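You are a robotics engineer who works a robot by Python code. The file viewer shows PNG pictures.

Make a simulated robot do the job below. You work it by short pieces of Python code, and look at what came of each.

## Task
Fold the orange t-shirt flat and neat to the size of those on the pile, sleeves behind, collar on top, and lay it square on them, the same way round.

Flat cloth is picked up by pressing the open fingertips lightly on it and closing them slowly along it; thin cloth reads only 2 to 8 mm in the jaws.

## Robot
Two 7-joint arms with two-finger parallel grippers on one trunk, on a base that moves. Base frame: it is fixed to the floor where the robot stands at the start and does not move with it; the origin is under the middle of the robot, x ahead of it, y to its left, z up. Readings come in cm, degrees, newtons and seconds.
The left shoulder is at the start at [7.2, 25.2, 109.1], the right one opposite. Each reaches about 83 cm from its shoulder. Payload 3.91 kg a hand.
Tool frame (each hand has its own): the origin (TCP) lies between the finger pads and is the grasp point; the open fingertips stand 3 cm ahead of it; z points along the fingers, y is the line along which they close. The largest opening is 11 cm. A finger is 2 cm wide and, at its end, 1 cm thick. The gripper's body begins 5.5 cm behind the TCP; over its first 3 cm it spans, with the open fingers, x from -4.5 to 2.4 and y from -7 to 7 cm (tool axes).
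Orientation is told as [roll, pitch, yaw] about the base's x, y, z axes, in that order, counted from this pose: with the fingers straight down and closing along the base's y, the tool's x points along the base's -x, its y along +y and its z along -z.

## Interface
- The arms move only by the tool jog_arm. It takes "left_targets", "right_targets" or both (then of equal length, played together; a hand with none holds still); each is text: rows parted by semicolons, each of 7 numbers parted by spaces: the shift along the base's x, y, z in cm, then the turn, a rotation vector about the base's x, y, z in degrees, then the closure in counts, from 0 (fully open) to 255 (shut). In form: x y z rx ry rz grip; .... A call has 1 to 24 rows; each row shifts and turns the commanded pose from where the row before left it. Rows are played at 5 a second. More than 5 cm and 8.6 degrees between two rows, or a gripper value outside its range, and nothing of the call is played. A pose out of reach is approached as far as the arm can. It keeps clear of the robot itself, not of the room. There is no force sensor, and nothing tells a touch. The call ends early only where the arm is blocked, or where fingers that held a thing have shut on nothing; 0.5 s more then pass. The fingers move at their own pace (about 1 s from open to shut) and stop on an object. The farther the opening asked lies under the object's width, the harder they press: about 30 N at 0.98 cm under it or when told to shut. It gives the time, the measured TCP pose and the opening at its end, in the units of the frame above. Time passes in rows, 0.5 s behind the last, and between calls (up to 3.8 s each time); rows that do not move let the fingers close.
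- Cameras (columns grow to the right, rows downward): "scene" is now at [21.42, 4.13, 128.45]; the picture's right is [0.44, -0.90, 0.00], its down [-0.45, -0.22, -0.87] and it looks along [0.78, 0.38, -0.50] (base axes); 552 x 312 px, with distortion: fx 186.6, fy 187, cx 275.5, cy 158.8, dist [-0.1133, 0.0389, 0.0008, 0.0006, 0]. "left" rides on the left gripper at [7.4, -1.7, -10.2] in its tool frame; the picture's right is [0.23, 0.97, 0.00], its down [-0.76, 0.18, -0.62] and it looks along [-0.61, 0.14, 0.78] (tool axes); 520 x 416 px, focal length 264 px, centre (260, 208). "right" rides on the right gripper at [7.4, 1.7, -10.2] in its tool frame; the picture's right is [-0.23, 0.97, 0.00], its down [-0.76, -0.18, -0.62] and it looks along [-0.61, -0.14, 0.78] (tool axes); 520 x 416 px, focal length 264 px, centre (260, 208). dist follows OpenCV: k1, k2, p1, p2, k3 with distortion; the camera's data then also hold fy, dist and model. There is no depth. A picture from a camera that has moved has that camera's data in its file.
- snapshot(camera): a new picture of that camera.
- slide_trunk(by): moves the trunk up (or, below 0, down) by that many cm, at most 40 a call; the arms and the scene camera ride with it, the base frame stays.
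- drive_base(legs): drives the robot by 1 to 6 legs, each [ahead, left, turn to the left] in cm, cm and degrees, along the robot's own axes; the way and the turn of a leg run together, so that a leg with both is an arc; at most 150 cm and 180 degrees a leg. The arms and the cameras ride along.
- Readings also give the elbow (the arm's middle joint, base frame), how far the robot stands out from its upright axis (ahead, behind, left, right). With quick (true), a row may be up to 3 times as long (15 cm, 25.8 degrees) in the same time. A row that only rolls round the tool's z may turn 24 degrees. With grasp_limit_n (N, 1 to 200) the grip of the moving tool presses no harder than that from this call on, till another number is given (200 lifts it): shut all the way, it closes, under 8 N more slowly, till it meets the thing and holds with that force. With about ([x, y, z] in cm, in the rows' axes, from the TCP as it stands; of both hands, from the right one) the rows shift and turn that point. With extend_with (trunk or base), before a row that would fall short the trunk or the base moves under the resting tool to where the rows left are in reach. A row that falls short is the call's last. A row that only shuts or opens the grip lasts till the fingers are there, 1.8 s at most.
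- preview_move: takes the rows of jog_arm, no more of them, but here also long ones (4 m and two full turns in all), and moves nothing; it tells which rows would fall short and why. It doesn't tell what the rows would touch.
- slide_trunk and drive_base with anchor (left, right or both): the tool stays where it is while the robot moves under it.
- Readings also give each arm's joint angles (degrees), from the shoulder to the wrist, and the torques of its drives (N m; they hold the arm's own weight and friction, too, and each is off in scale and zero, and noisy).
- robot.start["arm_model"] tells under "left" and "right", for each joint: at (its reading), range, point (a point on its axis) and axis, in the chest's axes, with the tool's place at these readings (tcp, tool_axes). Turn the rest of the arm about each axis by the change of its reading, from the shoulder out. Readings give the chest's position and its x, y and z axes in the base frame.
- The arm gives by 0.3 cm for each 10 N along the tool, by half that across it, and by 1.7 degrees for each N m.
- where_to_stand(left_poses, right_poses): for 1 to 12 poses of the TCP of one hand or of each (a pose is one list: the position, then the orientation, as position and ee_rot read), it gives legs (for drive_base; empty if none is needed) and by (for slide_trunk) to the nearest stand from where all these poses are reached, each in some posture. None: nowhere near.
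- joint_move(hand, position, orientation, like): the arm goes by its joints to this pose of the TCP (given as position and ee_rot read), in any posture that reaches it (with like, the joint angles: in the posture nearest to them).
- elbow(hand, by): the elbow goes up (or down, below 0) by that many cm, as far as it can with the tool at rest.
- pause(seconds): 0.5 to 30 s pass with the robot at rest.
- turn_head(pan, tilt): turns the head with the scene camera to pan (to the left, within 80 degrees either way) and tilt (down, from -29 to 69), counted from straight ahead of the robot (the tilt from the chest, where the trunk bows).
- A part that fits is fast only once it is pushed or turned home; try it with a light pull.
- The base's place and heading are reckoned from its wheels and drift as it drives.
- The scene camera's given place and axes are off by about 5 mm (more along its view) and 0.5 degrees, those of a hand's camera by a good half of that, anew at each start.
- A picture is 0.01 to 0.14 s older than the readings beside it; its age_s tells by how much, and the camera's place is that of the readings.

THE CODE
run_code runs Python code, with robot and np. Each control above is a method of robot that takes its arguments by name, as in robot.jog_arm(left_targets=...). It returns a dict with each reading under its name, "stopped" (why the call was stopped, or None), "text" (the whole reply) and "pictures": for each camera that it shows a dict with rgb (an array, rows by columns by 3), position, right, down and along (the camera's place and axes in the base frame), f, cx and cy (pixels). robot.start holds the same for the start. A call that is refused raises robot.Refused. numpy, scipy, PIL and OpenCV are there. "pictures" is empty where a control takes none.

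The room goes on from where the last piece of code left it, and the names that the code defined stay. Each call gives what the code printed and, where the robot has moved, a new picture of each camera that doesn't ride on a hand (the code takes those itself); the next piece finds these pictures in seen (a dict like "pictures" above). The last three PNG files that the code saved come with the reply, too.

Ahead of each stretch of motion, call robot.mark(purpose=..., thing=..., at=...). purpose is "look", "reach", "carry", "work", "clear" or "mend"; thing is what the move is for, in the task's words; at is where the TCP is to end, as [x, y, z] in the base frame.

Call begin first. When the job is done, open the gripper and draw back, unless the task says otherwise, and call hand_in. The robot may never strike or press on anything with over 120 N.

Request:
begin()

```text
The code runs in /workdir/runs/start0.
time: 0.0
left_position: [36.86, 40.99, 109.42]
left_ee_rot: [0.3, 0.0, -0.1]
left_gripper_width: 11.01
left_joint angles: [35.1, 120.7, 11.7, 116.8, 124.4, -90.0, 28.7]
left_joint torques: [7.31, 11.58, 6.61, -4.0, -0.01, -0.19, 0.06]
left_elbow: [8.7, 53.49, 126.79]
right_position: [29.37, 4.42, 111.26]
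right_ee_rot: [-0.1, -0.3, 0.1]
right_gripper_width: 11.01
right_joint angles: [146.6, 4.5, -73.8, 108.0, -59.6, 97.8, -70.8]
right_joint torques: [11.55, 3.66, 6.31, -3.06, -0.11, 0.0, 0.14]
right_elbow: [36.81, -24.91, 124.61]
trunk travel left (down, up): [-35.5, 15.9]
robot x, y, heading: [0.24, 0.25, 0.0]
stands out: [44.0, 30.0, 62.0, 32.0]
chest position: [5.52, 0.01, 110.12]
chest axes: [[0.8626, 0.0, -0.5059], [0.0, 1.0, 0.0], [0.5059, 0.0, 0.8626]]
head pan, tilt: [26.3, 30.0]
at 0 s; pictures: scene
```

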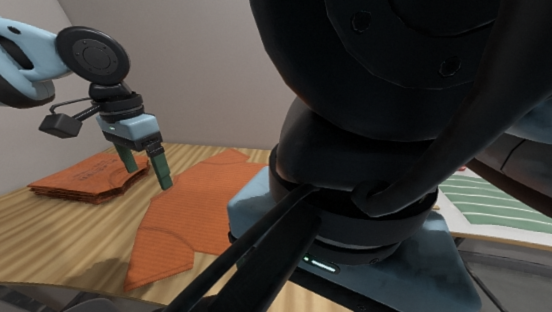

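```python
from PIL import Image
import cv2
print(robot.start.keys())
print({k:v for k,v in robot.start.items() if k not in ('pictures','text')})
def snap(c, name=None, scale=2):
    r = robot.snapshot(camera=c)
    p = r['pictures'][c]
    im = Image.fromarray(p['rgb'])
    im = im.resize((im.width*scale, im.height*scale), Image.LANCZOS)
    im.save(name or f'{c}.png')
    return p
P={}
for c in ['scene','left','right']:
    P[c]=snap(c)
    print(c, {k:v for k,v in P[c].items() if k!='rgb'})
```

```text
dict_keys(['stopped', 'text', 'time', 'left_position', 'left_ee_rot', 'left_gripper_width', 'left_joint angles', 'left_joint torques', 'left_elbow', 'right_position', 'right_ee_rot', 'right_gripper_width', 'right_joint angles', 'right_joint torques', 'right_elbow', 'trunk travel left (down, up)', 'robot x, y, heading', 'stands out', 'chest position', 'chest axes', 'head pan, tilt', 'pictures', 'arm_model'])
{'stopped': None, 'time': 0.0, 'left_position': [36.86, 40.99, 109.42], 'left_ee_rot': [0.3, 0.0, -0.1], 'left_gripper_width': 11.01, 'left_joint angles': [35.1, 120.7, 11.7, 116.8, 124.4, -90.0, 28.7], 'left_joint torques': [7.31, 11.58, 6.61, -4.0, -0.01, -0.19, 0.06], 'left_elbow': [8.7, 53.49, 126.79], 'right_position': [29.37, 4.42, 111.26], 'right_ee_rot': [-0.1, -0.3, 0.1], 'right_gripper_width': 11.01, 'right_joint angles': [146.6, 4.5, -73.8, 108.0, -59.6, 97.8, -70.8], 'right_joint torques': [11.55, 3.66, 6.31, -3.06, -0.11, 0.0, 0.14], 'right_elbow': [36.81, -24.91, 124.61], 'trunk travel left (down, up)': [-35.5, 15.9], 'robot x, y, heading': [0.24, 0.25, 0.0], 'stands out': [44.0, 30.0, 62.0, 32.0], 'chest position': [5.52, 0.01, 110.12], 'chest axes': [[0.8626, 0.0, -0.5059], [0.0, 1.0, 0.0], [0.5059, 0.0, 0.8626]], 'head pan, tilt': [26.3, 30.0], 'arm_model':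 {'left': {'at': [35.1, 120.68, 11.73, 116.83, 124.37, -89.99, 28.68], 'range': [[-66.0, 170.0], [-23.0, 147.0], [-147.0, 147.0], [2.0, 144.0], [-164.0, 164.0], [-115.0, 115.0], [-172.0, 172.0]], 'point': [[2.0, 18.2, 0.0], [2.0, 25.2, 0.0], [-0.93, 33.79, 4.17], [-5.66, 53.51, 16.01], [1.95, 50.95, 22.42], [17.77, 40.9, 31.65], [20.56, 40.93, 26.91]], 'axis': [[0.0, -1.0, 0.0], [0.8181, 0.0, 0.575], [0.2934, -0.8601, -0.4174], [0.6505, 0.4996, -0.5721], [-0.7576, 0.4808, -0.4416], [-0.4121, -0.8768, -0.2476], [-0.5064, -0.0055, 0.8623]], 'slides': [False, False, False, False, False, False, False], 'tcp': [27.4, 41.01, 15.26], 'tool_axes': [[-0.8623, 0.001, -0.5064], [-0.0019, 1.0, 0.0052], [0.5064, 0.0055, -0.8623]]}, 'right': {'at': [146.63, 4.51, -73.82, 107.95, -59.57, 97.85, -70.78], 'range': [[-66.0, 170.0], [-23.0, 147.0], [-147.0, 147.0], [2.0, 144.0], [-164.0, 164.0], [-115.0, 115.0], [-172.0, 172.0]], 'point': [[2.0, -18.2, 0.0], [2.0, -25.2, 0.0], [7.48, -25.99, 8.31], [19.68, -24.95, 28.36], [17.62, -15.09, 30.43], [10.28, 4.44, 29.37], [13.1, 4.43, 24.65]], 'axis': [[0.0, -1.0, 0.0], [0.8351, 0.0, -0.5501], [0.5484, -0.0787, 0.8325], [-0.8141, -0.2778, 0.51], [-0.3509, 0.935, -0.0508], [-0.8113, -0.3306, -0.4821], [0.5111, -0.0009, -0.8595]], 'slides': [False, False, False, False, False, False, False], 'tcp': [20.0, 4.42, 13.04], 'tool_axes': [[-0.8595, -0.0015, -0.5111], [-0.0008, 1.0, -0.0015], [0.5111, -0.0009, -0.8595]]}}}
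scene {'position': array([ 21.42,   4.13, 128.45]), 'right': array([ 0.4425, -0.8968,  0.    ]), 'down': array([-0.449 , -0.2215, -0.8656]), 'along': array([ 0.7763,  0.3831, -0.5007]), 'f': 186.6, 'cx': 275.5, 'cy': 158.8, 'fy': 187.0, 'dist': array([-0.1133,  0.0389,  0.0008,  0.0006,  0.    ]), 'model': 'radial', 'age_s': 0.028}
left {'position': array([ 29.5 ,  39.2 , 119.64]), 'right': array([-0.225 ,  0.9744,  0.0058]), 'down': array([0.7624, 0.1723, 0.6237]), 'along': array([ 0.6067,  0.1447, -0.7816]), 'f': 263.9, 'cx': 260.0, 'cy': 208.0, 'age_s': 0.028}
right {'position': array([ 22.02,   6.14, 121.5 ]), 'right': array([2.272e-01, 9.739e-01, 6.000e-04]), 'down': array([ 0.7586, -0.1773,  0.627 ]), 'along': array([ 0.6106, -0.1419, -0.779 ]), 'f': 263.9, 'cx': 260.0, 'cy': 208.0, 'age_s': 0.049}
at 0 s; pictures: scene.png, left.png, right.png
```

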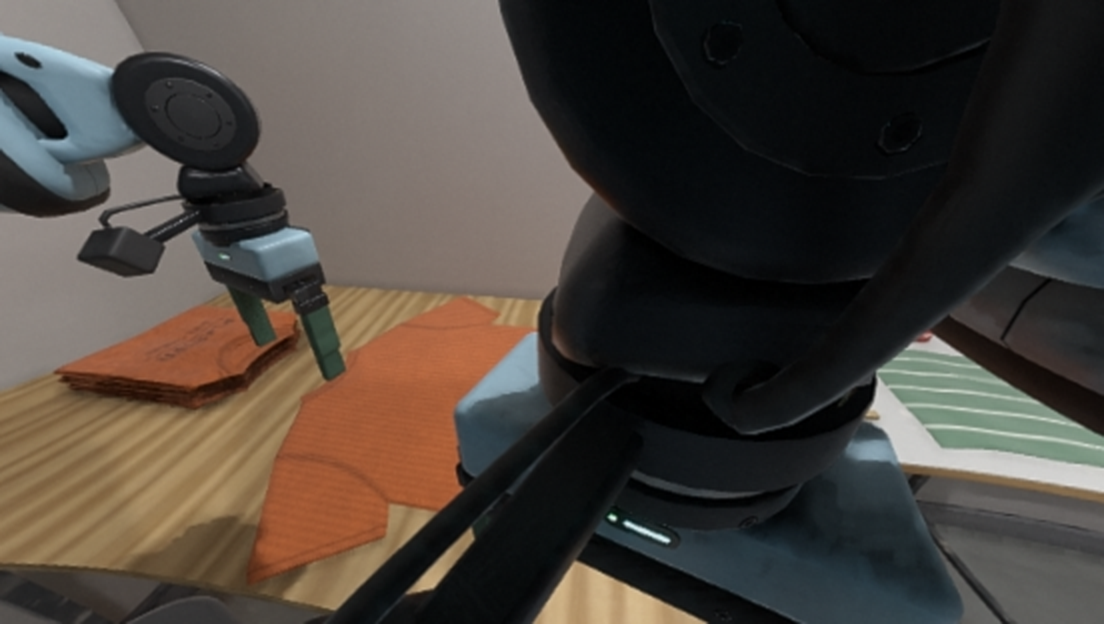

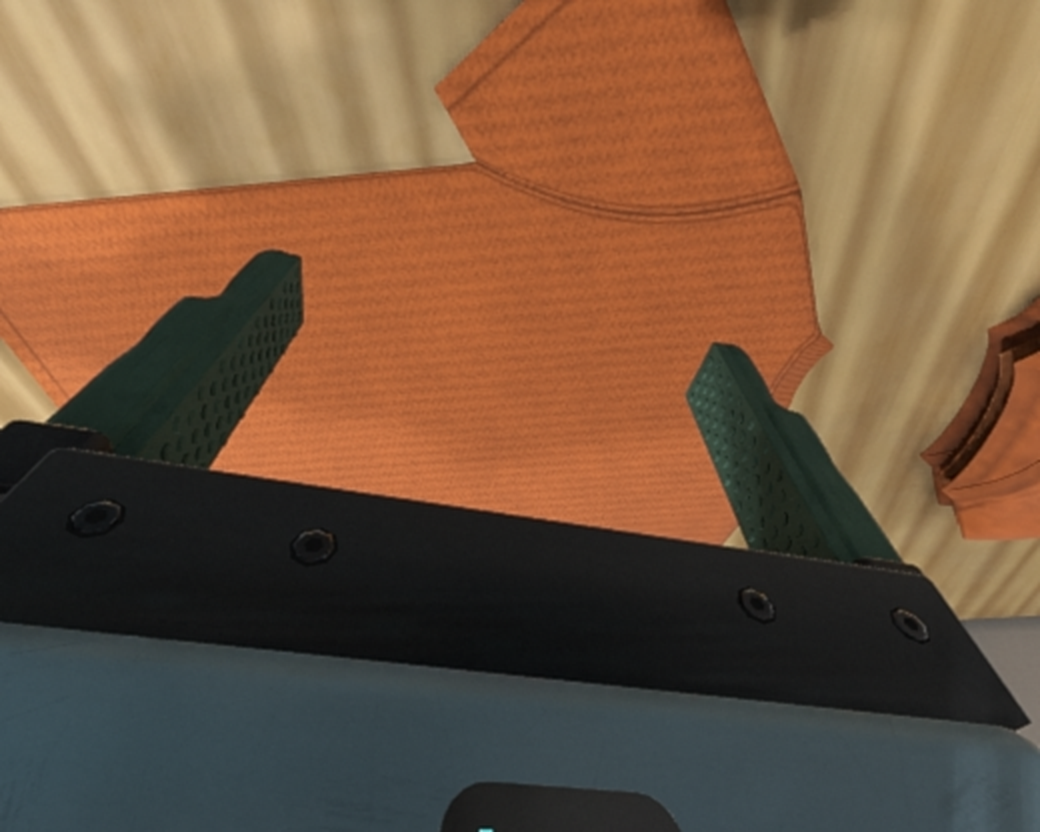

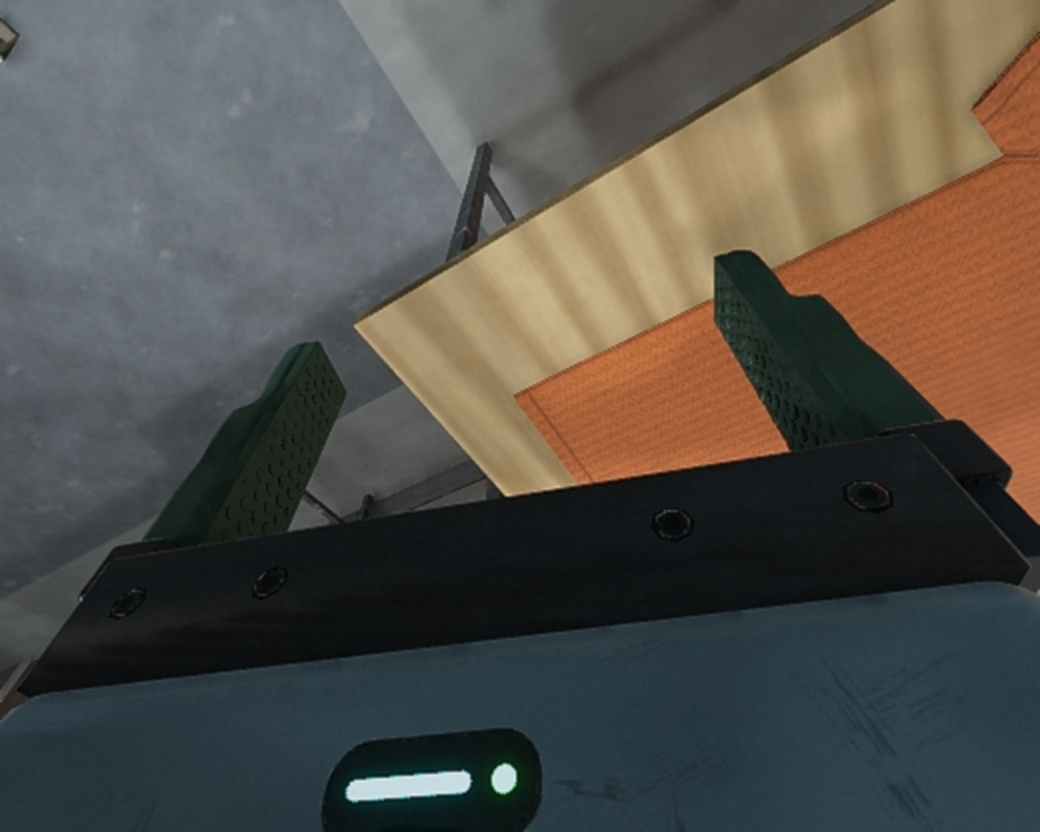

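```python
def ray(p,u,v):
    fy=p.get('fy',p['f'])
    if 'dist' in p and p['dist'] is not None:
        K=np.array([[p['f'],0,p['cx']],[0,fy,p['cy']],[0,0,1]])
        x,y=cv2.undistortPointsIter(np.array([[[u,v]]],float),K,np.array(p['dist'],float),None,None,(3,100,1e-9))[0,0]
    else:
        x=(u-p['cx'])/p['f']; y=(v-p['cy'])/fy
    d=np.array(p['along'])+x*np.array(p['right'])+y*np.array(p['down'])
    return np.array(p['position'],float), d/np.linalg.norm(d)
def tri(obs):
    A=np.zeros((3,3));b=np.zeros(3);R=[]
    for p,u,v in obs:
        o,d=ray(p,u,v);M=np.eye(3)-np.outer(d,d);A+=M;b+=M@o;R.append((o,M))
    x=np.linalg.solve(A,b)
    return x.round(2),[round(float(np.linalg.norm(M@(x-o))),2) for o,M in R]
def onz(p,u,v,z):
    o,d=ray(p,u,v);return (o+d*(z-o[2])/d[2]).round(2)
def proj(p,X):
    X=np.asarray(X,float)-p['position']
    z=X@p['along'];x=X@p['right']/z;y=X@p['down']/z
    if 'dist' in p and p['dist'] is not None:
        k1,k2,p1,p2,k3=p['dist'];r2=x*x+y*y;f=1+k1*r2+k2*r2**2+k3*r2**3
        x,y=x*f+2*p1*x*y+p2*(r2+2*x*x),y*f+p1*(r2+2*y*y)+2*p2*x*y
    return x*p['f']+p['cx'],y*p.get('fy',p['f'])+p['cy'],z
P0=dict(P)
print(tri([(P['left'],239,80.5),(P['right'],501.5,77.5),(P['scene'],194,251)]))
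print(tri([(P['left'],218,45),(P['right'],486.5,54),(P['scene'],192.5,268.5)]))
print(tri([(P['left'],239,80.5),(P['right'],501.5,77.5)]))
print(tri([(P['left'],218,45),(P['right'],486.5,54)]))
print(tri([(P['left'],400,94),(P['scene'],138,228)]))
print(tri([(P['left'],416,172),(P['scene'],151,199)]))
def ortho(p,z,xr,yr,s=8):
    # image: up = +x, left = +y
    xs=np.arange(xr[1],xr[0],-1/s);ys=np.arange(yr[1],yr[0],-1/s)
    X,Y=np.meshgrid(xs,ys,indexing='ij')
    u,v,d=proj(p,np.stack([X,Y,np.full_like(X,z)],-1))
    im=cv2.remap(p['rgb'],u.astype(np.float32),v.astype(np.float32),cv2.INTER_CUBIC)
    im[d<=1]=0
    return im
def grid(im,xr,yr,s=8,step=10):
    im=im.copy();ov=im.copy()
    for x in range(int(np.ceil(xr[0]/step))*step,int(xr[1])+1,step):
        r=int(round((xr[1]-x)*s));cv2.line(ov,(0,r),(im.shape[1],r),(255,255,255),1)
    for y in range(int(np.ceil(yr[0]/step))*step,int(yr[1])+1,step):
        c=int(round((yr[1]-y)*s));cv2.line(ov,(c,0),(c,im.shape[0]),(255,255,255),1)
    im=cv2.addWeighted(im,.7,ov,.3,0)
    for x in range(int(np.ceil(xr[0]/step))*step,int(xr[1])+1,step):
        r=int(round((xr[1]-x)*s));cv2.putText(im,str(x),(2,r-2),0,.45,(0,255,255),1)
    for y in range(int(np.ceil(yr[0]/step))*step,int(yr[1])+1,step):
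        c=int(round((yr[1]-y)*s));cv2.putText(im,str(y),(c+2,12),0,.45,(0,255,255),1)
    return im
```

```text
(array([38.98, 38.61, 79.79]), [0.05, 0.34, 0.33])
(array([35.18, 35.26, 79.9 ]), [0.16, 0.12, 0.23])
(array([39.12, 38.58, 79.31]), [0.08, 0.08])
(array([35.31, 35.22, 79.76]), [0.05, 0.05])
(array([35.49, 61.02, 80.66]), [0.11, 0.11])
(array([46.66, 71.32, 79.88]), [0.12, 0.12])
at 0 s; pictures: none, as the robot has not moved
```

```python
xr=(10,120);yr=(-20,130)
for c in ['scene','left','right']:
    Image.fromarray(grid(ortho(P[c],79.8,xr,yr,6),xr,yr,6)).save(f'o_{c}.png')
```

```text
at 0 s; pictures: o_scene.png, o_left.png, o_right.png
```

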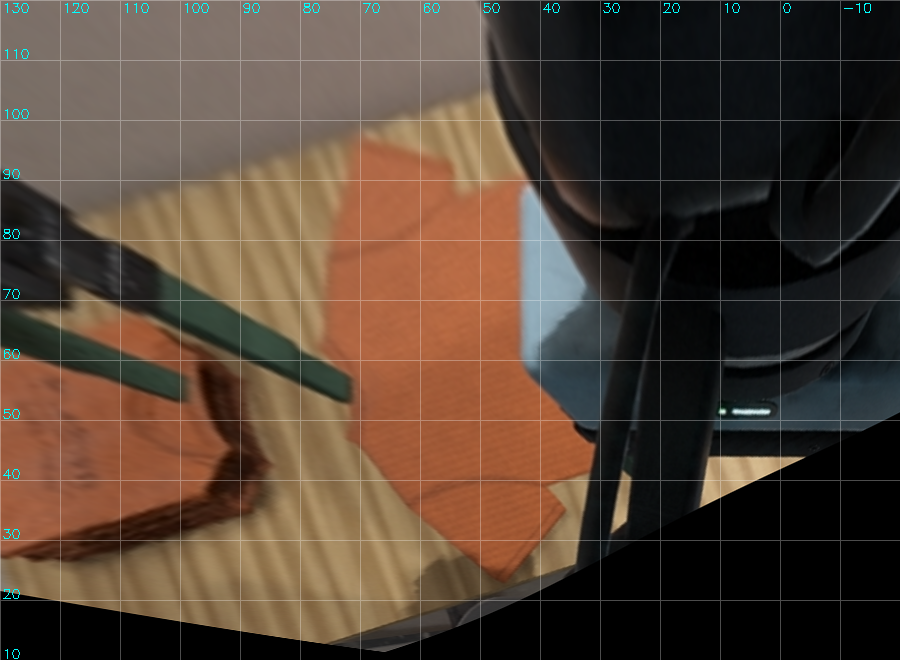

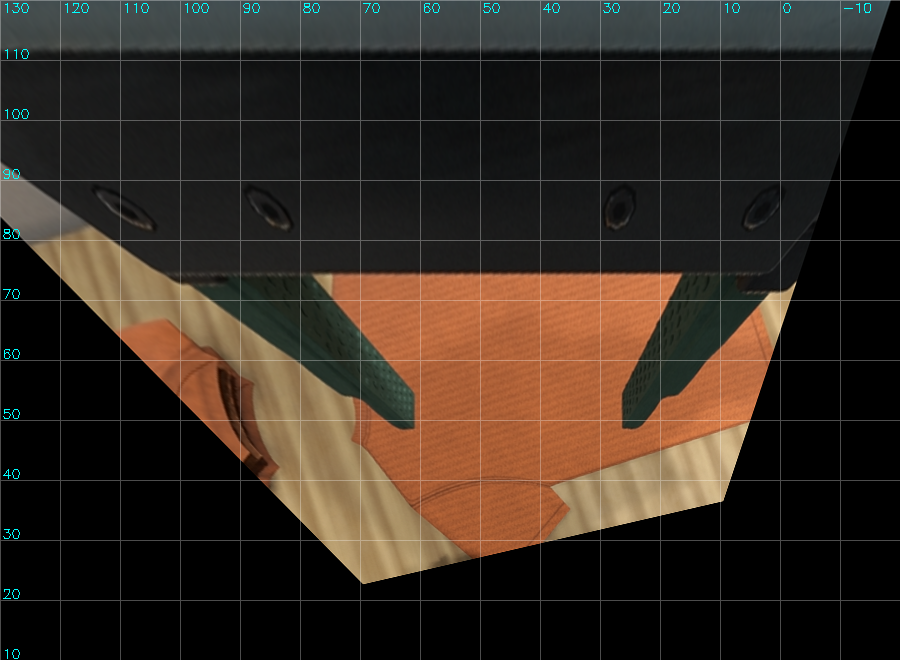

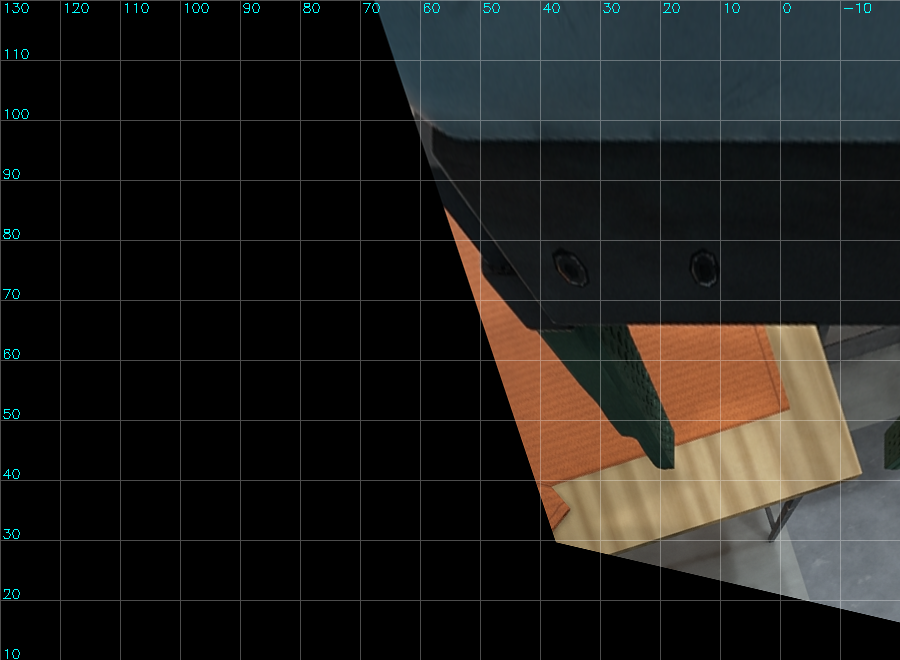

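```python
def crop(p,box,s,name):
    im=Image.fromarray(p['rgb']).crop(box);im=im.resize((im.width*s,im.height*s),Image.BICUBIC);im.save(name)
crop(P['scene'],(20,135,170,215),8,'c1.png')
crop(P['left'],(420,130,520,290),6,'c2.png')
th=np.radians(17.8);U=np.array([np.cos(th),np.sin(th),0]);V=np.array([-np.sin(th),np.cos(th),0])
def T(u,v,z): return (u*U+v*V+np.array([0,0,z])).round(2)
for uu in [90,97,105]:
    r=robot.where_to_stand(left_poses=[list(T(uu,42,83))+[0,0,17.8]],right_poses=[list(T(uu,-12,83))+[0,0,17.8]])
    print(uu,r['text'] if isinstance(r,dict) and 'text' in r else r)
```

```text
90 legs: [[22.5, 30.0, 0.0], [0.0, 0.0, 15.0]]
by: 0.0
97 legs: [[30.0, 22.5, 0.0], [0.0, 0.0, 15.0]]
by: 10.0
105 legs: None
by: None
at 0 s; pictures: scene, c1.png, c2.png
```

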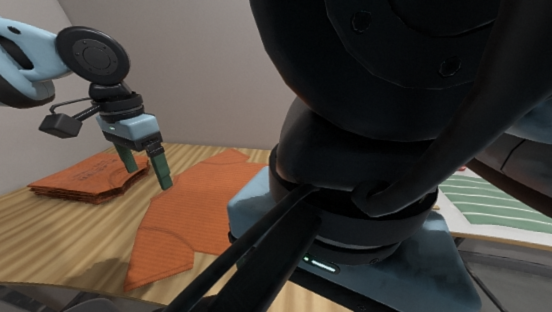

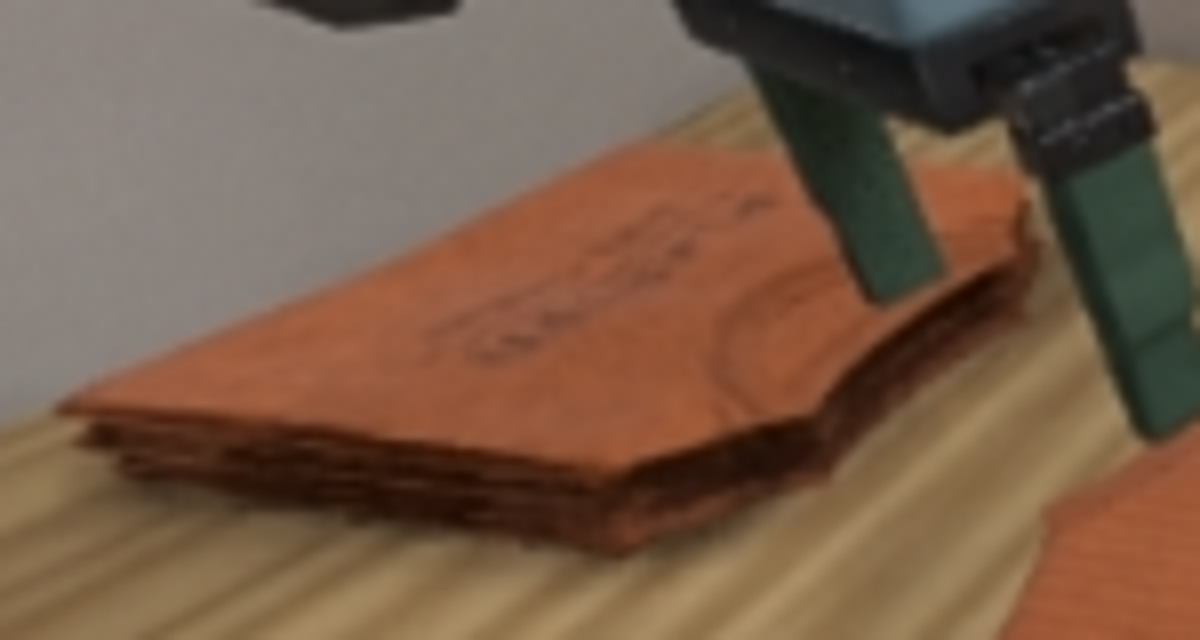

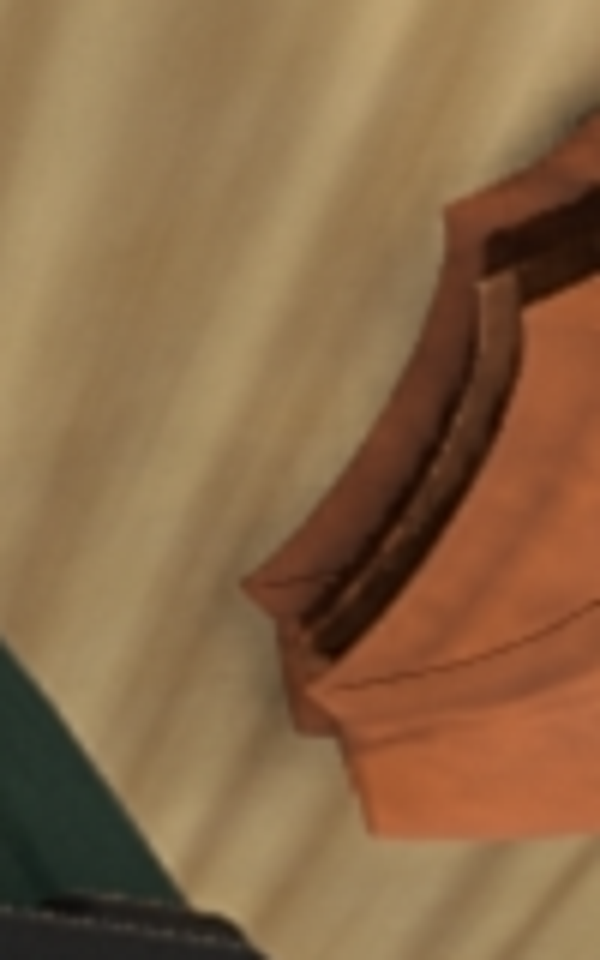

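```python
def uv(X): X=np.asarray(X,float);return np.array([X@U,X@V,X[2]]).round(2)
s=P['scene']
b=onz(s,97.7-.5,203.9-.5,79.8);print('bottom',b,uv(b))
for z in [82,83,83.5,84,85]:
    print(z,[uv(onz(s,a-.5,c-.5,z))[:2] for a,c in [(97.5,194),(27.3,186),(100,153),(148.5,156.5),(122,186.5),(146.5,166.5)]])
print(tri([(P['left'],420+308/6-.5,130+692/6-.5),(s,146.5-.5,166.5-.5)]))
print(tri([(P['left'],420+368/6-.5,130+836/6-.5),(s,148.5-.5,156.5-.5)]))
```

```text
bottom [34.9  88.62 79.8 ] [60.32 73.71 79.8 ]
82 [array([63.26, 75.98]), array([ 63.58, 110.12]), array([ 93.49, 110.66]), array([94.04, 77.52]), array([69.14, 69.9 ]), array([84.89, 70.93])]
83 [array([62.37, 74.28]), array([ 62.67, 107.7 ]), array([ 91.94, 108.21]), array([92.49, 75.8 ]), array([68.11, 68.34]), array([83.53, 69.35])]
83.5 [array([61.92, 73.44]), array([ 62.23, 106.47]), array([ 91.17, 106.99]), array([91.71, 74.93]), array([67.61, 67.56]), array([82.84, 68.56])]
84 [array([61.47, 72.59]), array([ 61.78, 105.26]), array([ 90.4 , 105.78]), array([90.93, 74.07]), array([67.09, 66.78]), array([82.16, 67.77])]
85 [array([60.57, 70.9 ]), array([ 60.87, 102.84]), array([ 88.85, 103.33]), array([89.38, 72.35]), array([66.07, 65.22]), array([80.8 , 66.18])]
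(array([55.48, 85.12, 86.27]), [0.15, 0.15])
(array([59.87, 89.87, 87.77]), [0.33, 0.33])
at 0 s; pictures: none, as the robot has not moved
```

```python
from scipy.spatial.transform import Rotation as Rot, Slerp
from scipy.optimize import least_squares
AM=robot.start['arm_model']
def fk(h,q):
    m=AM[h];R=np.eye(3);t=np.zeros(3);pts=[]
    for i in range(7):
        a=np.array(m['axis'][i]);a/=np.linalg.norm(a);p=np.array(m['point'][i])
        pts.append(R@p+t)
        Ri=Rot.from_rotvec(a*np.radians(q[i]-m['at'][i])).as_matrix()
        t=t+R@(p-Ri@p);R=R@Ri
    return R@np.array(m['tcp'])+t,R@np.array(m['tool_axes']).T,np.array(pts)
R0=np.diag([-1.,1,-1])
def rpy2R(r): return Rot.from_euler('xyz',r,degrees=True).as_matrix()@R0
def R2rpy(R): return Rot.from_matrix(R@R0.T).as_euler('xyz',degrees=True)
st=robot.start
C=np.array(st['chest axes']).T;cp=np.array(st['chest position'])
for h in ['left','right']:
    p,R,pts=fk(h,st[h+'_joint angles']);print(C@p+cp,R2rpy(C@R));print((pts@C.T+cp).round(1))
def ik(h,pos,R,q0,C=C,cp=cp):
    rg=np.array(AM[h]['range'])
    def f(q):
        p,Rq,_=fk(h,q)
        return np.r_[C@p+cp-pos,Rot.from_matrix(C@Rq@R.T).as_rotvec()*30,(q-q0)*1e-3]
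    r=least_squares(f,np.clip(q0,rg[:,0]+1,rg[:,1]-1),bounds=(rg[:,0],rg[:,1]))
    return r.x.round(1),np.linalg.norm(r.fun[:6]).round(2)
for pit in [0,-20,-35,-50,-60]:
    out=[]
    for x in range(55,92,2):
        q,e=ik('left',np.array([x,22,82.5]),rpy2R([0,pit,0]),np.array(st['left_joint angles']))
        if e<.1: out.append(x)
    print(pit,out[-1:], rpy2R([0,pit,0])[:,2].round(2))
print(robot.preview_move(right_targets='3 -28 -2 0 0 0 0')['text'])
```

```text
[ 36.87298418  41.03115321 109.42252701] [0.30261704 0.00062652 0.00455338]
[[  7.2  18.2 109.1]
 [  7.2  25.2 109.1]
 [  6.8  33.8 114.2]
 [  8.7  53.5 126.8]
 [ 18.5  51.  128.5]
 [ 36.9  40.9 128.4]
 [ 36.9  41.  122.9]]
[ 29.34601585   4.44451874 111.23310949] [-0.00331494 -0.34388246  0.16098359]
[[  7.2 -18.2 109.1]
 [  7.2 -25.2 109.1]
 [ 16.2 -26.  113.5]
 [ 36.9 -24.9 124.6]
 [ 36.1 -15.1 127.4]
 [ 29.2   4.4 130.2]
 [ 29.3   4.4 124.7]]
0 [59] [ 0.  0. -1.]
-20 [67] [ 0.34  0.   -0.94]
-35 [69] [ 0.57  0.   -0.82]
-50 [73] [ 0.77  0.   -0.64]
-60 [73] [ 0.87  0.   -0.5 ]
right hand would fall short: row 1 (row 1: the arm would meet the robot's body; short by 19.1 cm and 0.0 degrees; another posture of the arm reaches the last pose; with extend_with the robot looks for a place from which the rows are in reach)
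at 0 s; pictures: scene
```

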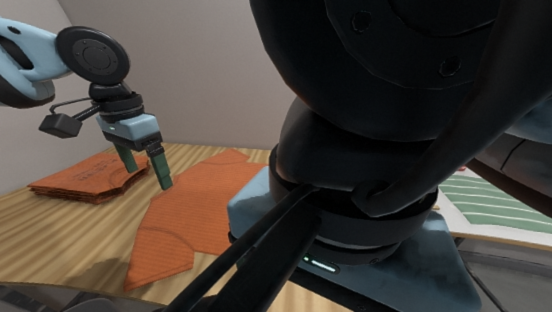

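```python
for t in ['12 -28 -4 0 0 0 0','15 -30 -8 0 0 0 0','10 -10 -4 0 0 0 0;5 -20 -2 0 0 0 0','18 -30 -4 0 0 0 0']:
    print(t,robot.preview_move(right_targets=t)['text'])
for q4 in [2,10,20,40]:
    q=np.array(st['left_joint angles']);q[3]=q4;p,R,pts=fk('left',q);print(q4,np.linalg.norm(pts[5]-pts[1]))
rng=np.random.default_rng(0)
def ikm(h,pos,R,n=12,C=C,cp=cp):
    rg=np.array(AM[h]['range']);best=None
    for i in range(n):
        q,e=ik(h,pos,R,rng.uniform(rg[:,0],rg[:,1]),C,cp)
        if best is None or e<best[1]:best=(q,e)
        if e<.05:break
    return best
for x in [60,64,68]: print(x,ikm('left',np.array([x,22,82.5]),rpy2R([0,0,0])))
for dx in [20,24,28,32]:
    print(36.9+dx,robot.preview_move(left_targets=f'{dx} -15 -26 0 0 0 0')['text'])
for dx in [32,36,40,44]:
    print(36.9+dx,robot.preview_move(left_targets=f'{dx} -15 -26 0 -45 0 0')['text'])
```

```text
12 -28 -4 0 0 0 0 every row is in reach
15 -30 -8 0 0 0 0 every row is in reach
10 -10 -4 0 0 0 0;5 -20 -2 0 0 0 0 every row is in reach
18 -30 -4 0 0 0 0 every row is in reach
2 64.09139965467335
10 64.27606355342823
20 64.06726454891383
40 62.1945508241356
60 (array([ 142.9,   18.7, -147. ,   78.5,  129.4,  -51.6,   34.3]), np.float64(0.0))
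64 (array([ 138.3,  -21.6,  147. ,   64.5, -133.1,  -57.2,  -20.8]), np.float64(0.0))
68 (array([ 122.6,  -23. ,  115.7,   45.7, -109.3,  -74. ,  -19.5]), np.float64(0.0))
56.9 every row is in reach
60.9 every row is in reach
64.9 left hand would fall short: row 1 (row 1: joint 2 at its end (1 is at the shoulder); short by 1.7 cm and 0.0 degrees; another posture of the arm reaches the last pose; with extend_with the robot looks for a place from which the rows are in reach)
68.9 left hand would fall short: row 1 (row 1: joint 2 at its end (1 is at the shoulder); short by 5.8 cm and 0.0 degrees; another posture of the arm reaches the last pose; with extend_with the robot looks for a place from which the rows are in reach)
68.9 every row is in reach
72.9 every row is in reach
76.9 left hand would fall short: row 1 (row 1: joint 1, 2 at its end (1 is at the shoulder); short by 1.3 cm and 1.0 degrees; another posture of the arm reaches the last pose; with extend_with the robot looks for a place from which the rows are in reach)
80.9 left hand would fall short: row 1 (row 1: joint 1, 2 at its end (1 is at the shoulder); short by 5.8 cm and 5.0 degrees; another posture of the arm reaches the last pose; with extend_with the robot looks for a place from which the rows are in reach)
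at 0 s; pictures: scene
```

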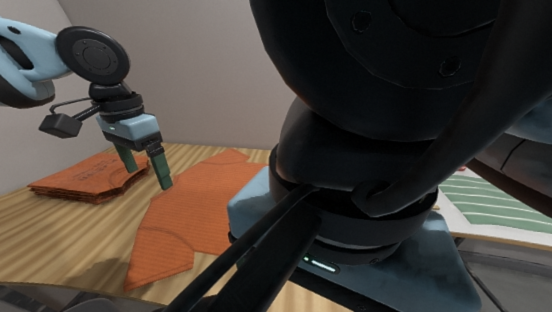

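```python
def show(r,keys=None):
    print(r['text'])
def rows_lin(d,rv=(0,0,0),g=0,n=None,step=4.0):
    d=np.array(d,float);rv=np.array(rv,float)
    if n is None: n=int(max(1,np.ceil(np.linalg.norm(d)/step),np.ceil(np.linalg.norm(rv)/8)))
    return ';'.join(' '.join(f'{x:.3f}' for x in np.r_[d/n,rv/n])+f' {int(g)}' for _ in range(n))
robot.mark(purpose='reach',thing='orange t-shirt',at=[42,-22,105])
r=robot.jog_arm(right_targets=rows_lin([12.6,-26.4,-6]))
show(r)
robot.mark(purpose='look',thing='orange t-shirt and the pile',at=[42,-22,105])
r=robot.turn_head(pan=45,tilt=55)
show(r)
P['scene']=snap('scene')
print({k:v for k,v in P['scene'].items() if k!='rgb'})
```

```text
time: 2.2
left_position: [36.86, 41.03, 109.41]
left_ee_rot: [0.3, 0.0, -0.1]
left_gripper_width: 11.01
left_joint angles: [35.2, 120.7, 11.8, 116.8, 124.4, -90.0, 28.7]
left_joint torques: [6.9, 12.22, 6.66, -3.98, -0.03, -0.22, 0.06]
left_elbow: [8.7, 53.49, 126.79]
right_position: [42.0, -21.96, 105.27]
right_ee_rot: [0.0, -0.3, 0.1]
right_gripper_width: 11.01
right_joint angles: [134.7, 50.5, -78.7, 118.4, -71.1, 104.8, -108.8]
right_joint torques: [12.87, -0.92, 5.69, -1.41, -0.21, 0.06, 0.13]
right_elbow: [29.79, -48.99, 115.4]
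right joints allow a turn about the tool's z of: [290.0, -60.0]
trunk travel left (down, up): [-35.5, 15.9]
robot x, y, heading: [0.24, 0.26, 0.0]
stands out: [47.0, 30.0, 62.0, 56.0]
chest position: [5.53, 0.05, 110.09]
chest axes: [[0.8624, -0.0002, -0.5063], [0.0, 1.0, -0.0003], [0.5063, 0.0003, 0.8624]]
head pan, tilt: [26.3, 30.0]
time: 3.5
left_position: [36.86, 40.99, 109.42]
left_ee_rot: [0.3, 0.0, -0.1]
left_gripper_width: 11.01
left_joint angles: [35.2, 120.7, 11.8, 116.8, 124.4, -90.0, 28.7]
left_joint torques: [7.47, 11.64, 6.5, -3.89, 0.0, -0.18, 0.09]
left_elbow: [8.7, 53.49, 126.79]
right_position: [41.99, -22.0, 105.26]
right_ee_rot: [0.0, -0.3, 0.1]
right_gripper_width: 11.01
right_joint angles: [134.7, 50.5, -78.7, 118.5, -71.2, 104.8, -108.8]
right_joint torques: [12.04, -0.69, 6.08, -2.13, -0.11, 0.02, 0.14]
right_elbow: [29.79, -48.99, 115.4]
trunk travel left (down, up): [-35.5, 15.9]
robot x, y, heading: [0.24, 0.25, 0.0]
stands out: [47.0, 30.0, 62.0, 56.0]
chest position: [5.53, 0.01, 110.08]
chest axes: [[0.8623, 0.0, -0.5063], [0.0, 1.0, 0.0], [0.5063, 0.0, 0.8623]]
head pan, tilt: [45.0, 55.0]
{'position': array([ 18.29,   5.24, 124.7 ]), 'right': array([ 0.7071, -0.7071,  0.    ]), 'down': array([-0.5792, -0.5792, -0.5736]), 'along': array([ 0.4056,  0.4056, -0.8191]), 'f': 186.6, 'cx': 275.5, 'cy': 158.8, 'fy': 187.0, 'dist': array([-0.1133,  0.0389,  0.0008,  0.0006,  0.    ]), 'model': 'radial', 'age_s': 0.025}
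at 4 s; pictures: scene, scene.png
```

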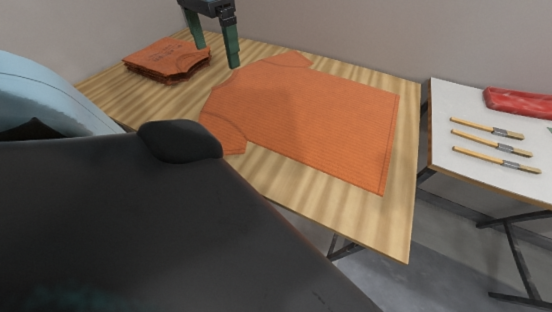

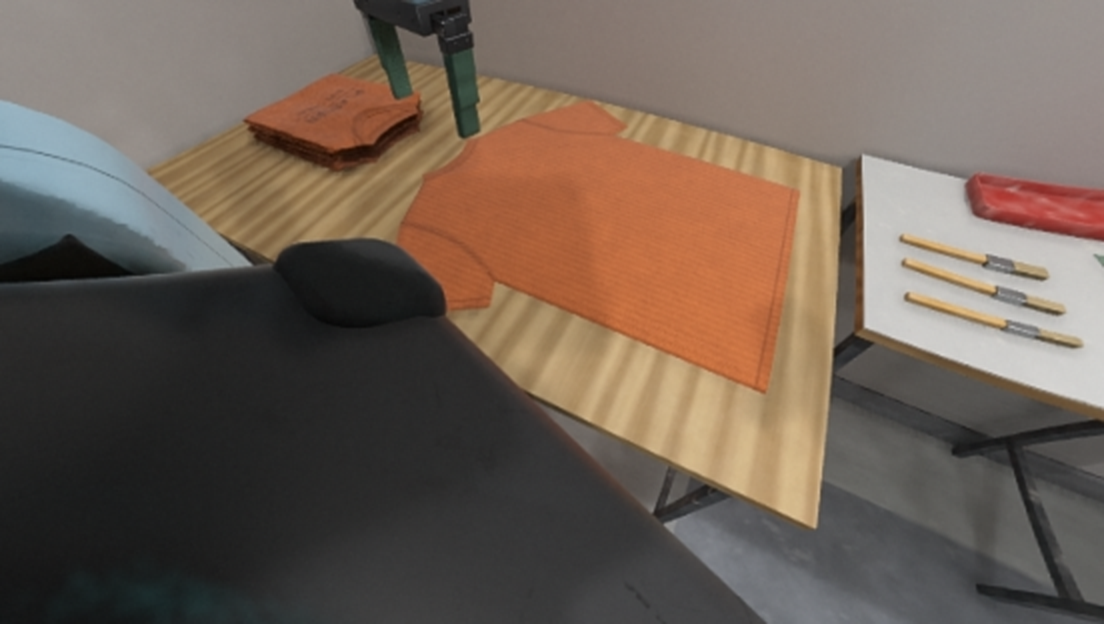

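```python
P1=dict(P)
def orthoT(p,z,ur,vr,s=8):
    us=np.arange(ur[1],ur[0],-1/s);vs=np.arange(vr[1],vr[0],-1/s)
    A,B=np.meshgrid(us,vs,indexing='ij')
    X=A[...,None]*U+B[...,None]*V+np.array([0,0,z])
    u,v,d=proj(p,X)
    im=cv2.remap(p['rgb'],u.astype(np.float32),v.astype(np.float32),cv2.INTER_CUBIC)
    Y=X-p['position']
    im[(d<=1)|(np.linalg.norm(Y,axis=-1)>2.6*d)]=0
    return im
def saveT(p,z,ur,vr,s,name,step=10):
    Image.fromarray(grid(orthoT(p,z,ur,vr,s),ur,vr,s,step)).save(name)
saveT(P['scene'],79.8,(25,125),(-40,130),7,'o_scene.png')
saveT(P['scene'],85.3,(50,100),(55,115),14,'o_pile.png',5)
crop(P['scene'],(115,25,225,95),10,'c1.png')
```

```text
at 4 s; pictures: o_scene.png, o_pile.png, c1.png
```

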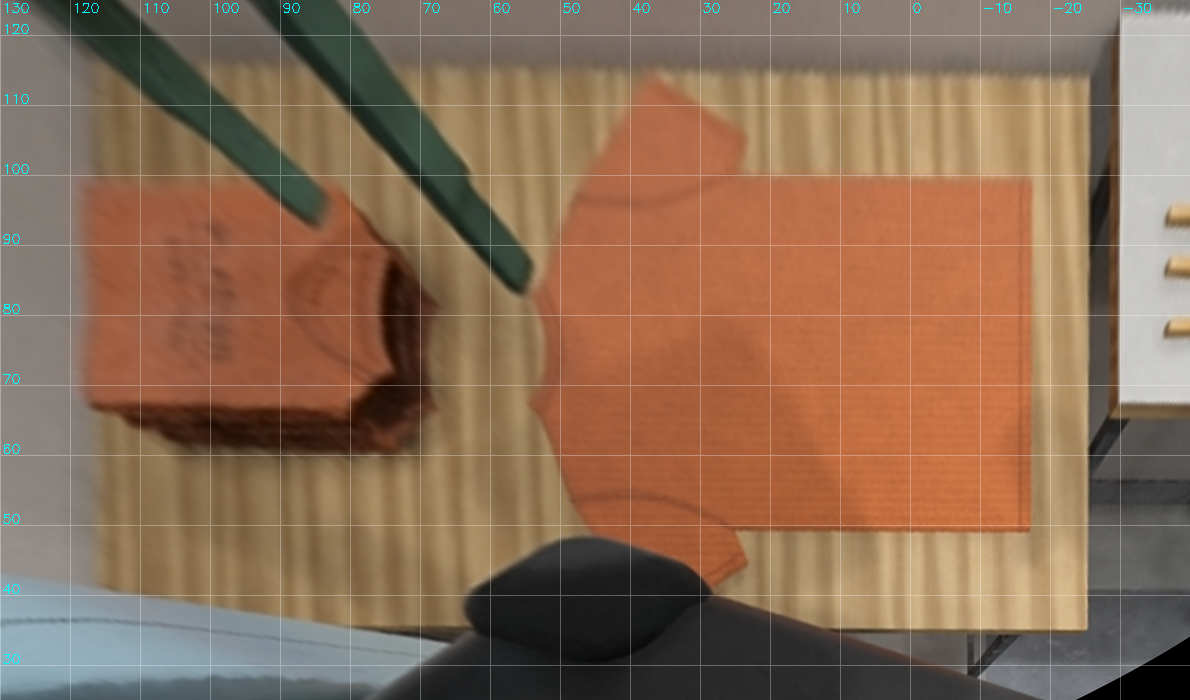

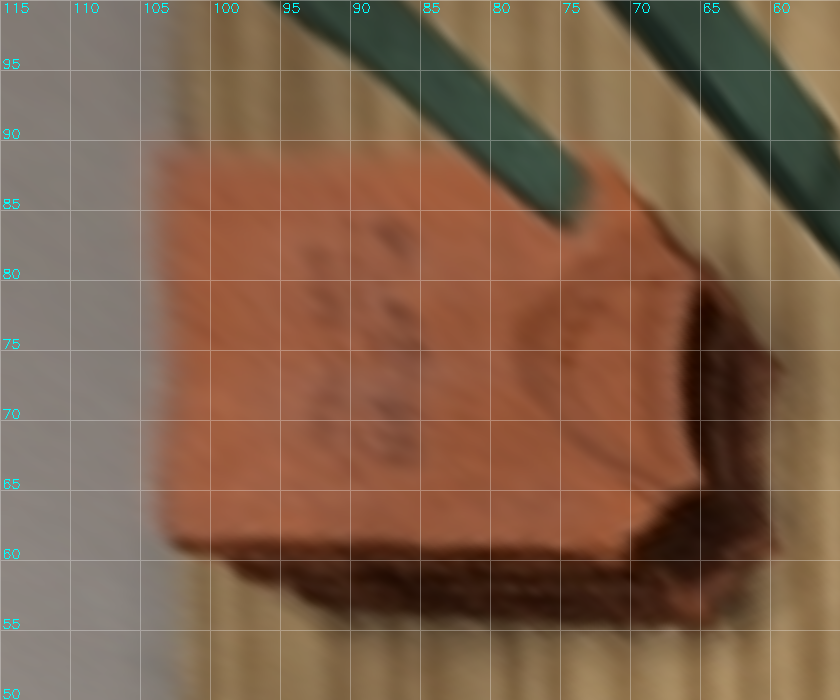

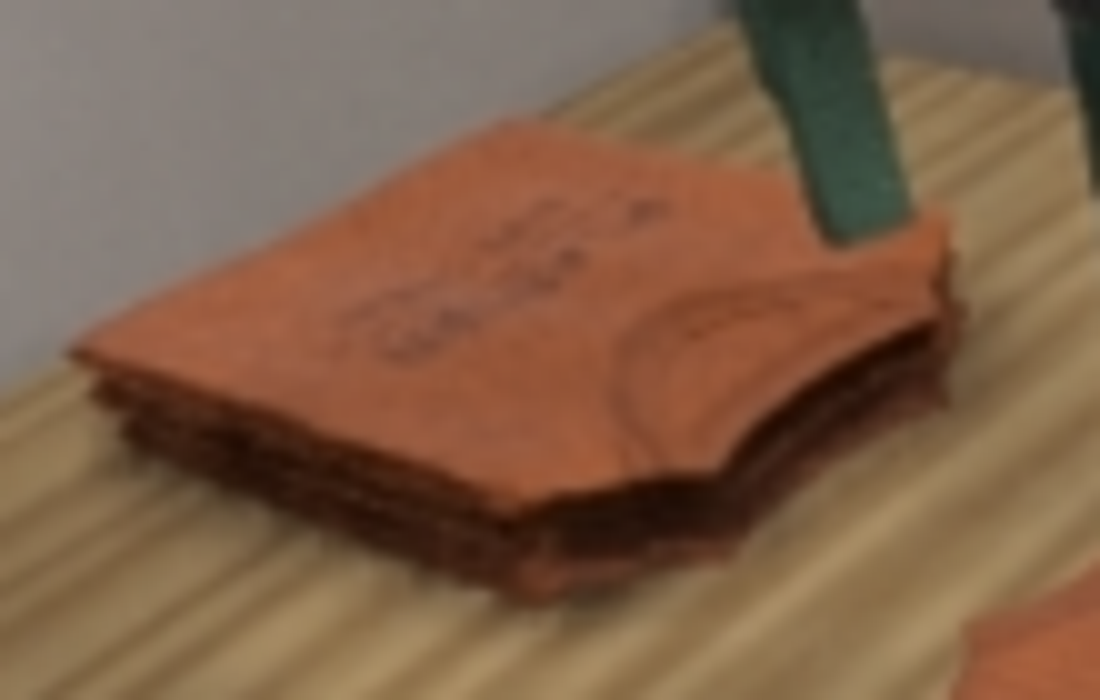

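```python
print(uv(onz(P0['right'],242,72,0)), uv(onz(P0['right'],242,72,3)))
P['right']=robot.snapshot(camera='right')['pictures']['right']
Image.fromarray(P['right']['rgb'][::-1,::-1]).resize((1040,832)).save('right.png')
crop(P0['right'],(130,50,290,280),4,'c1.png')
crop(P['scene'],(300,200,440,312),7,'c2.png')
```

```text
[ 40.33 -20.04   0.  ] [ 39.9  -19.56   3.  ]
at 4 s; pictures: right.png, c1.png, c2.png
```

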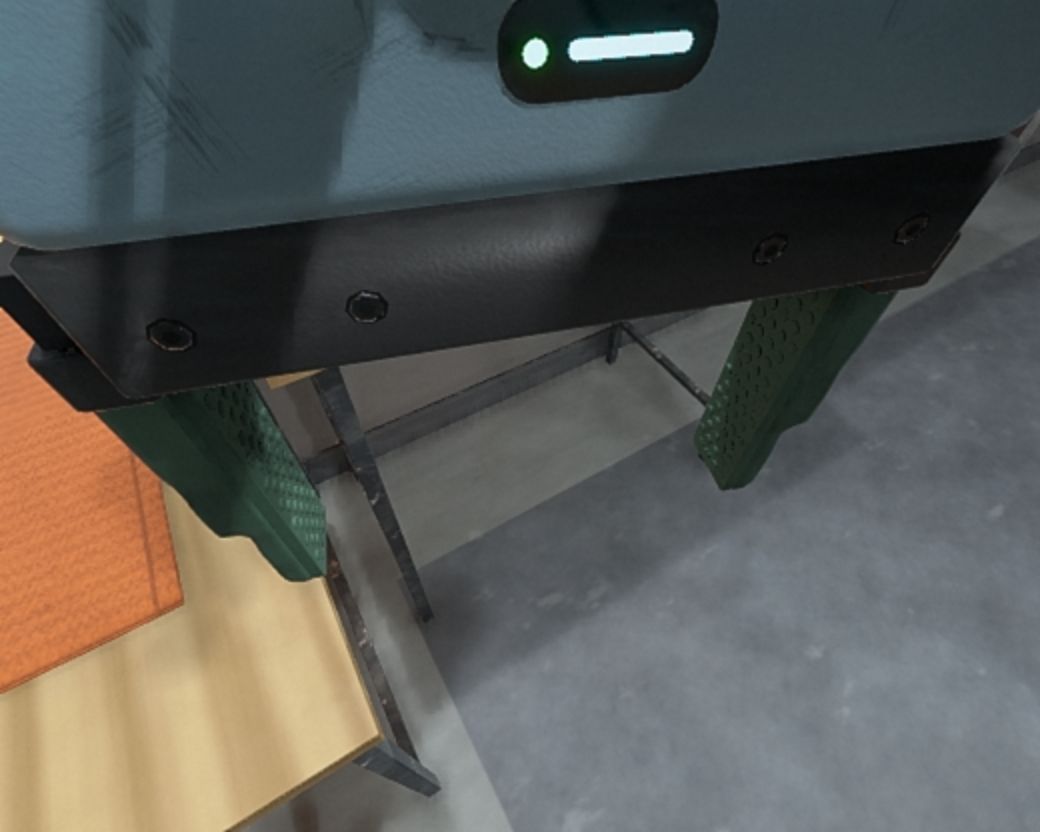

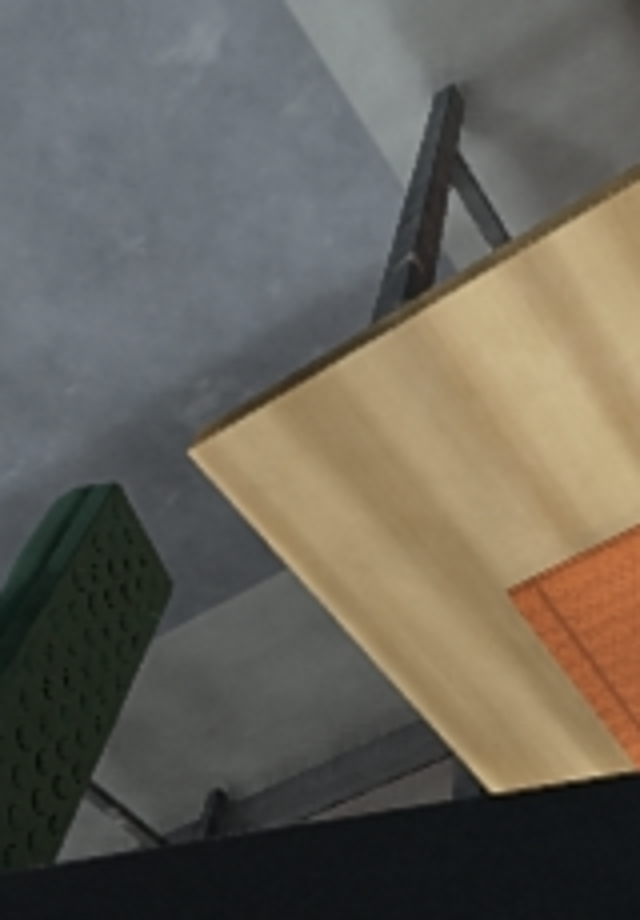

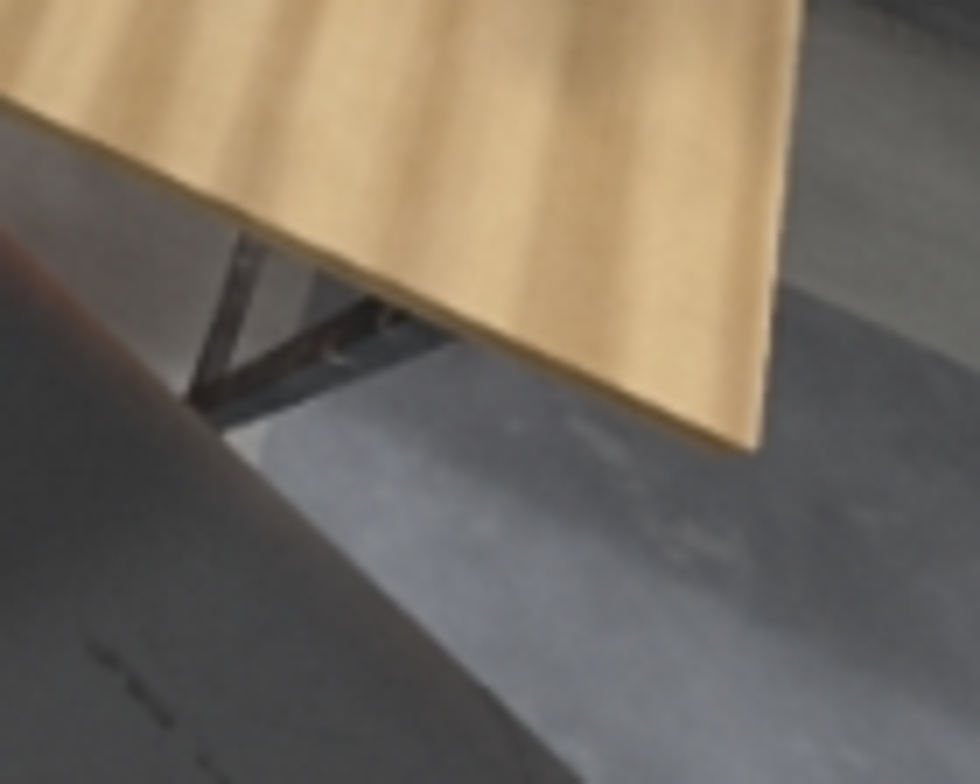

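```python
def pv(**k):
    try: return robot.preview_move(**k)['text']
    except robot.Refused as e: return 'REF '+str(e)
for z in [90,80,72,62,50,35]:
    for y in [0]:
        t=f'0 0 {z-105.3} 0 0 0 0; 0 {y+22} 0 0 0 0 0'
        t=f'-4 0 -10 0 0 0 0;0 0 0 70 0 0 0;-8 {y+22} {z-95.3} 0 0 0 0;-55 0 0 0 0 0 0'
        print(z,y,pv(right_targets=t))
```

```text
90 0 right hand would fall short: row 4 (row 4: joint 4 at its end (1 is at the shoulder); short by 53.4 cm and 0.0 degrees; the last pose is in reach with the trunk moved by -5.0 cm; with extend_with the robot looks for a place from which the rows are in reach)
80 0 right hand would fall short: row 4 (row 4: joint 4 at its end (1 is at the shoulder); short by 41.3 cm and 0.0 degrees; the last pose is in reach with the trunk moved by -20.0 cm; with extend_with the robot looks for a place from which the rows are in reach)
72 0 right hand would fall short: row 4 (row 4: the arm would meet the robot's body; short by 35.0 cm and 0.0 degrees; the last pose is in reach with the trunk moved by 15.0 cm; with extend_with the robot looks for a place from which the rows are in reach)
62 0 right hand would fall short: row 3, 4 (row 3: joint 7 at its end (1 is at the shoulder); short by 3.8 cm and 0.0 degrees; the last pose is in reach with the trunk moved by 5.0 cm; with extend_with the robot looks for a place from which the rows are in reach)
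50 0 right hand would fall short: row 3, 4 (row 3: joint 7 at its end (1 is at the shoulder); short by 19.8 cm and 1.0 degrees; another posture of the arm reaches the last pose; with extend_with the robot looks for a place from which the rows are in reach)
35 0 right hand would fall short: row 3, 4 (row 3: joint 7 at its end (1 is at the shoulder); short by 37.7 cm and 0.0 degrees; the last pose is in reach with the trunk moved by -25.0 cm; with extend_with the robot looks for a place from which the rows are in reach)
at 4 s; pictures: scene
```

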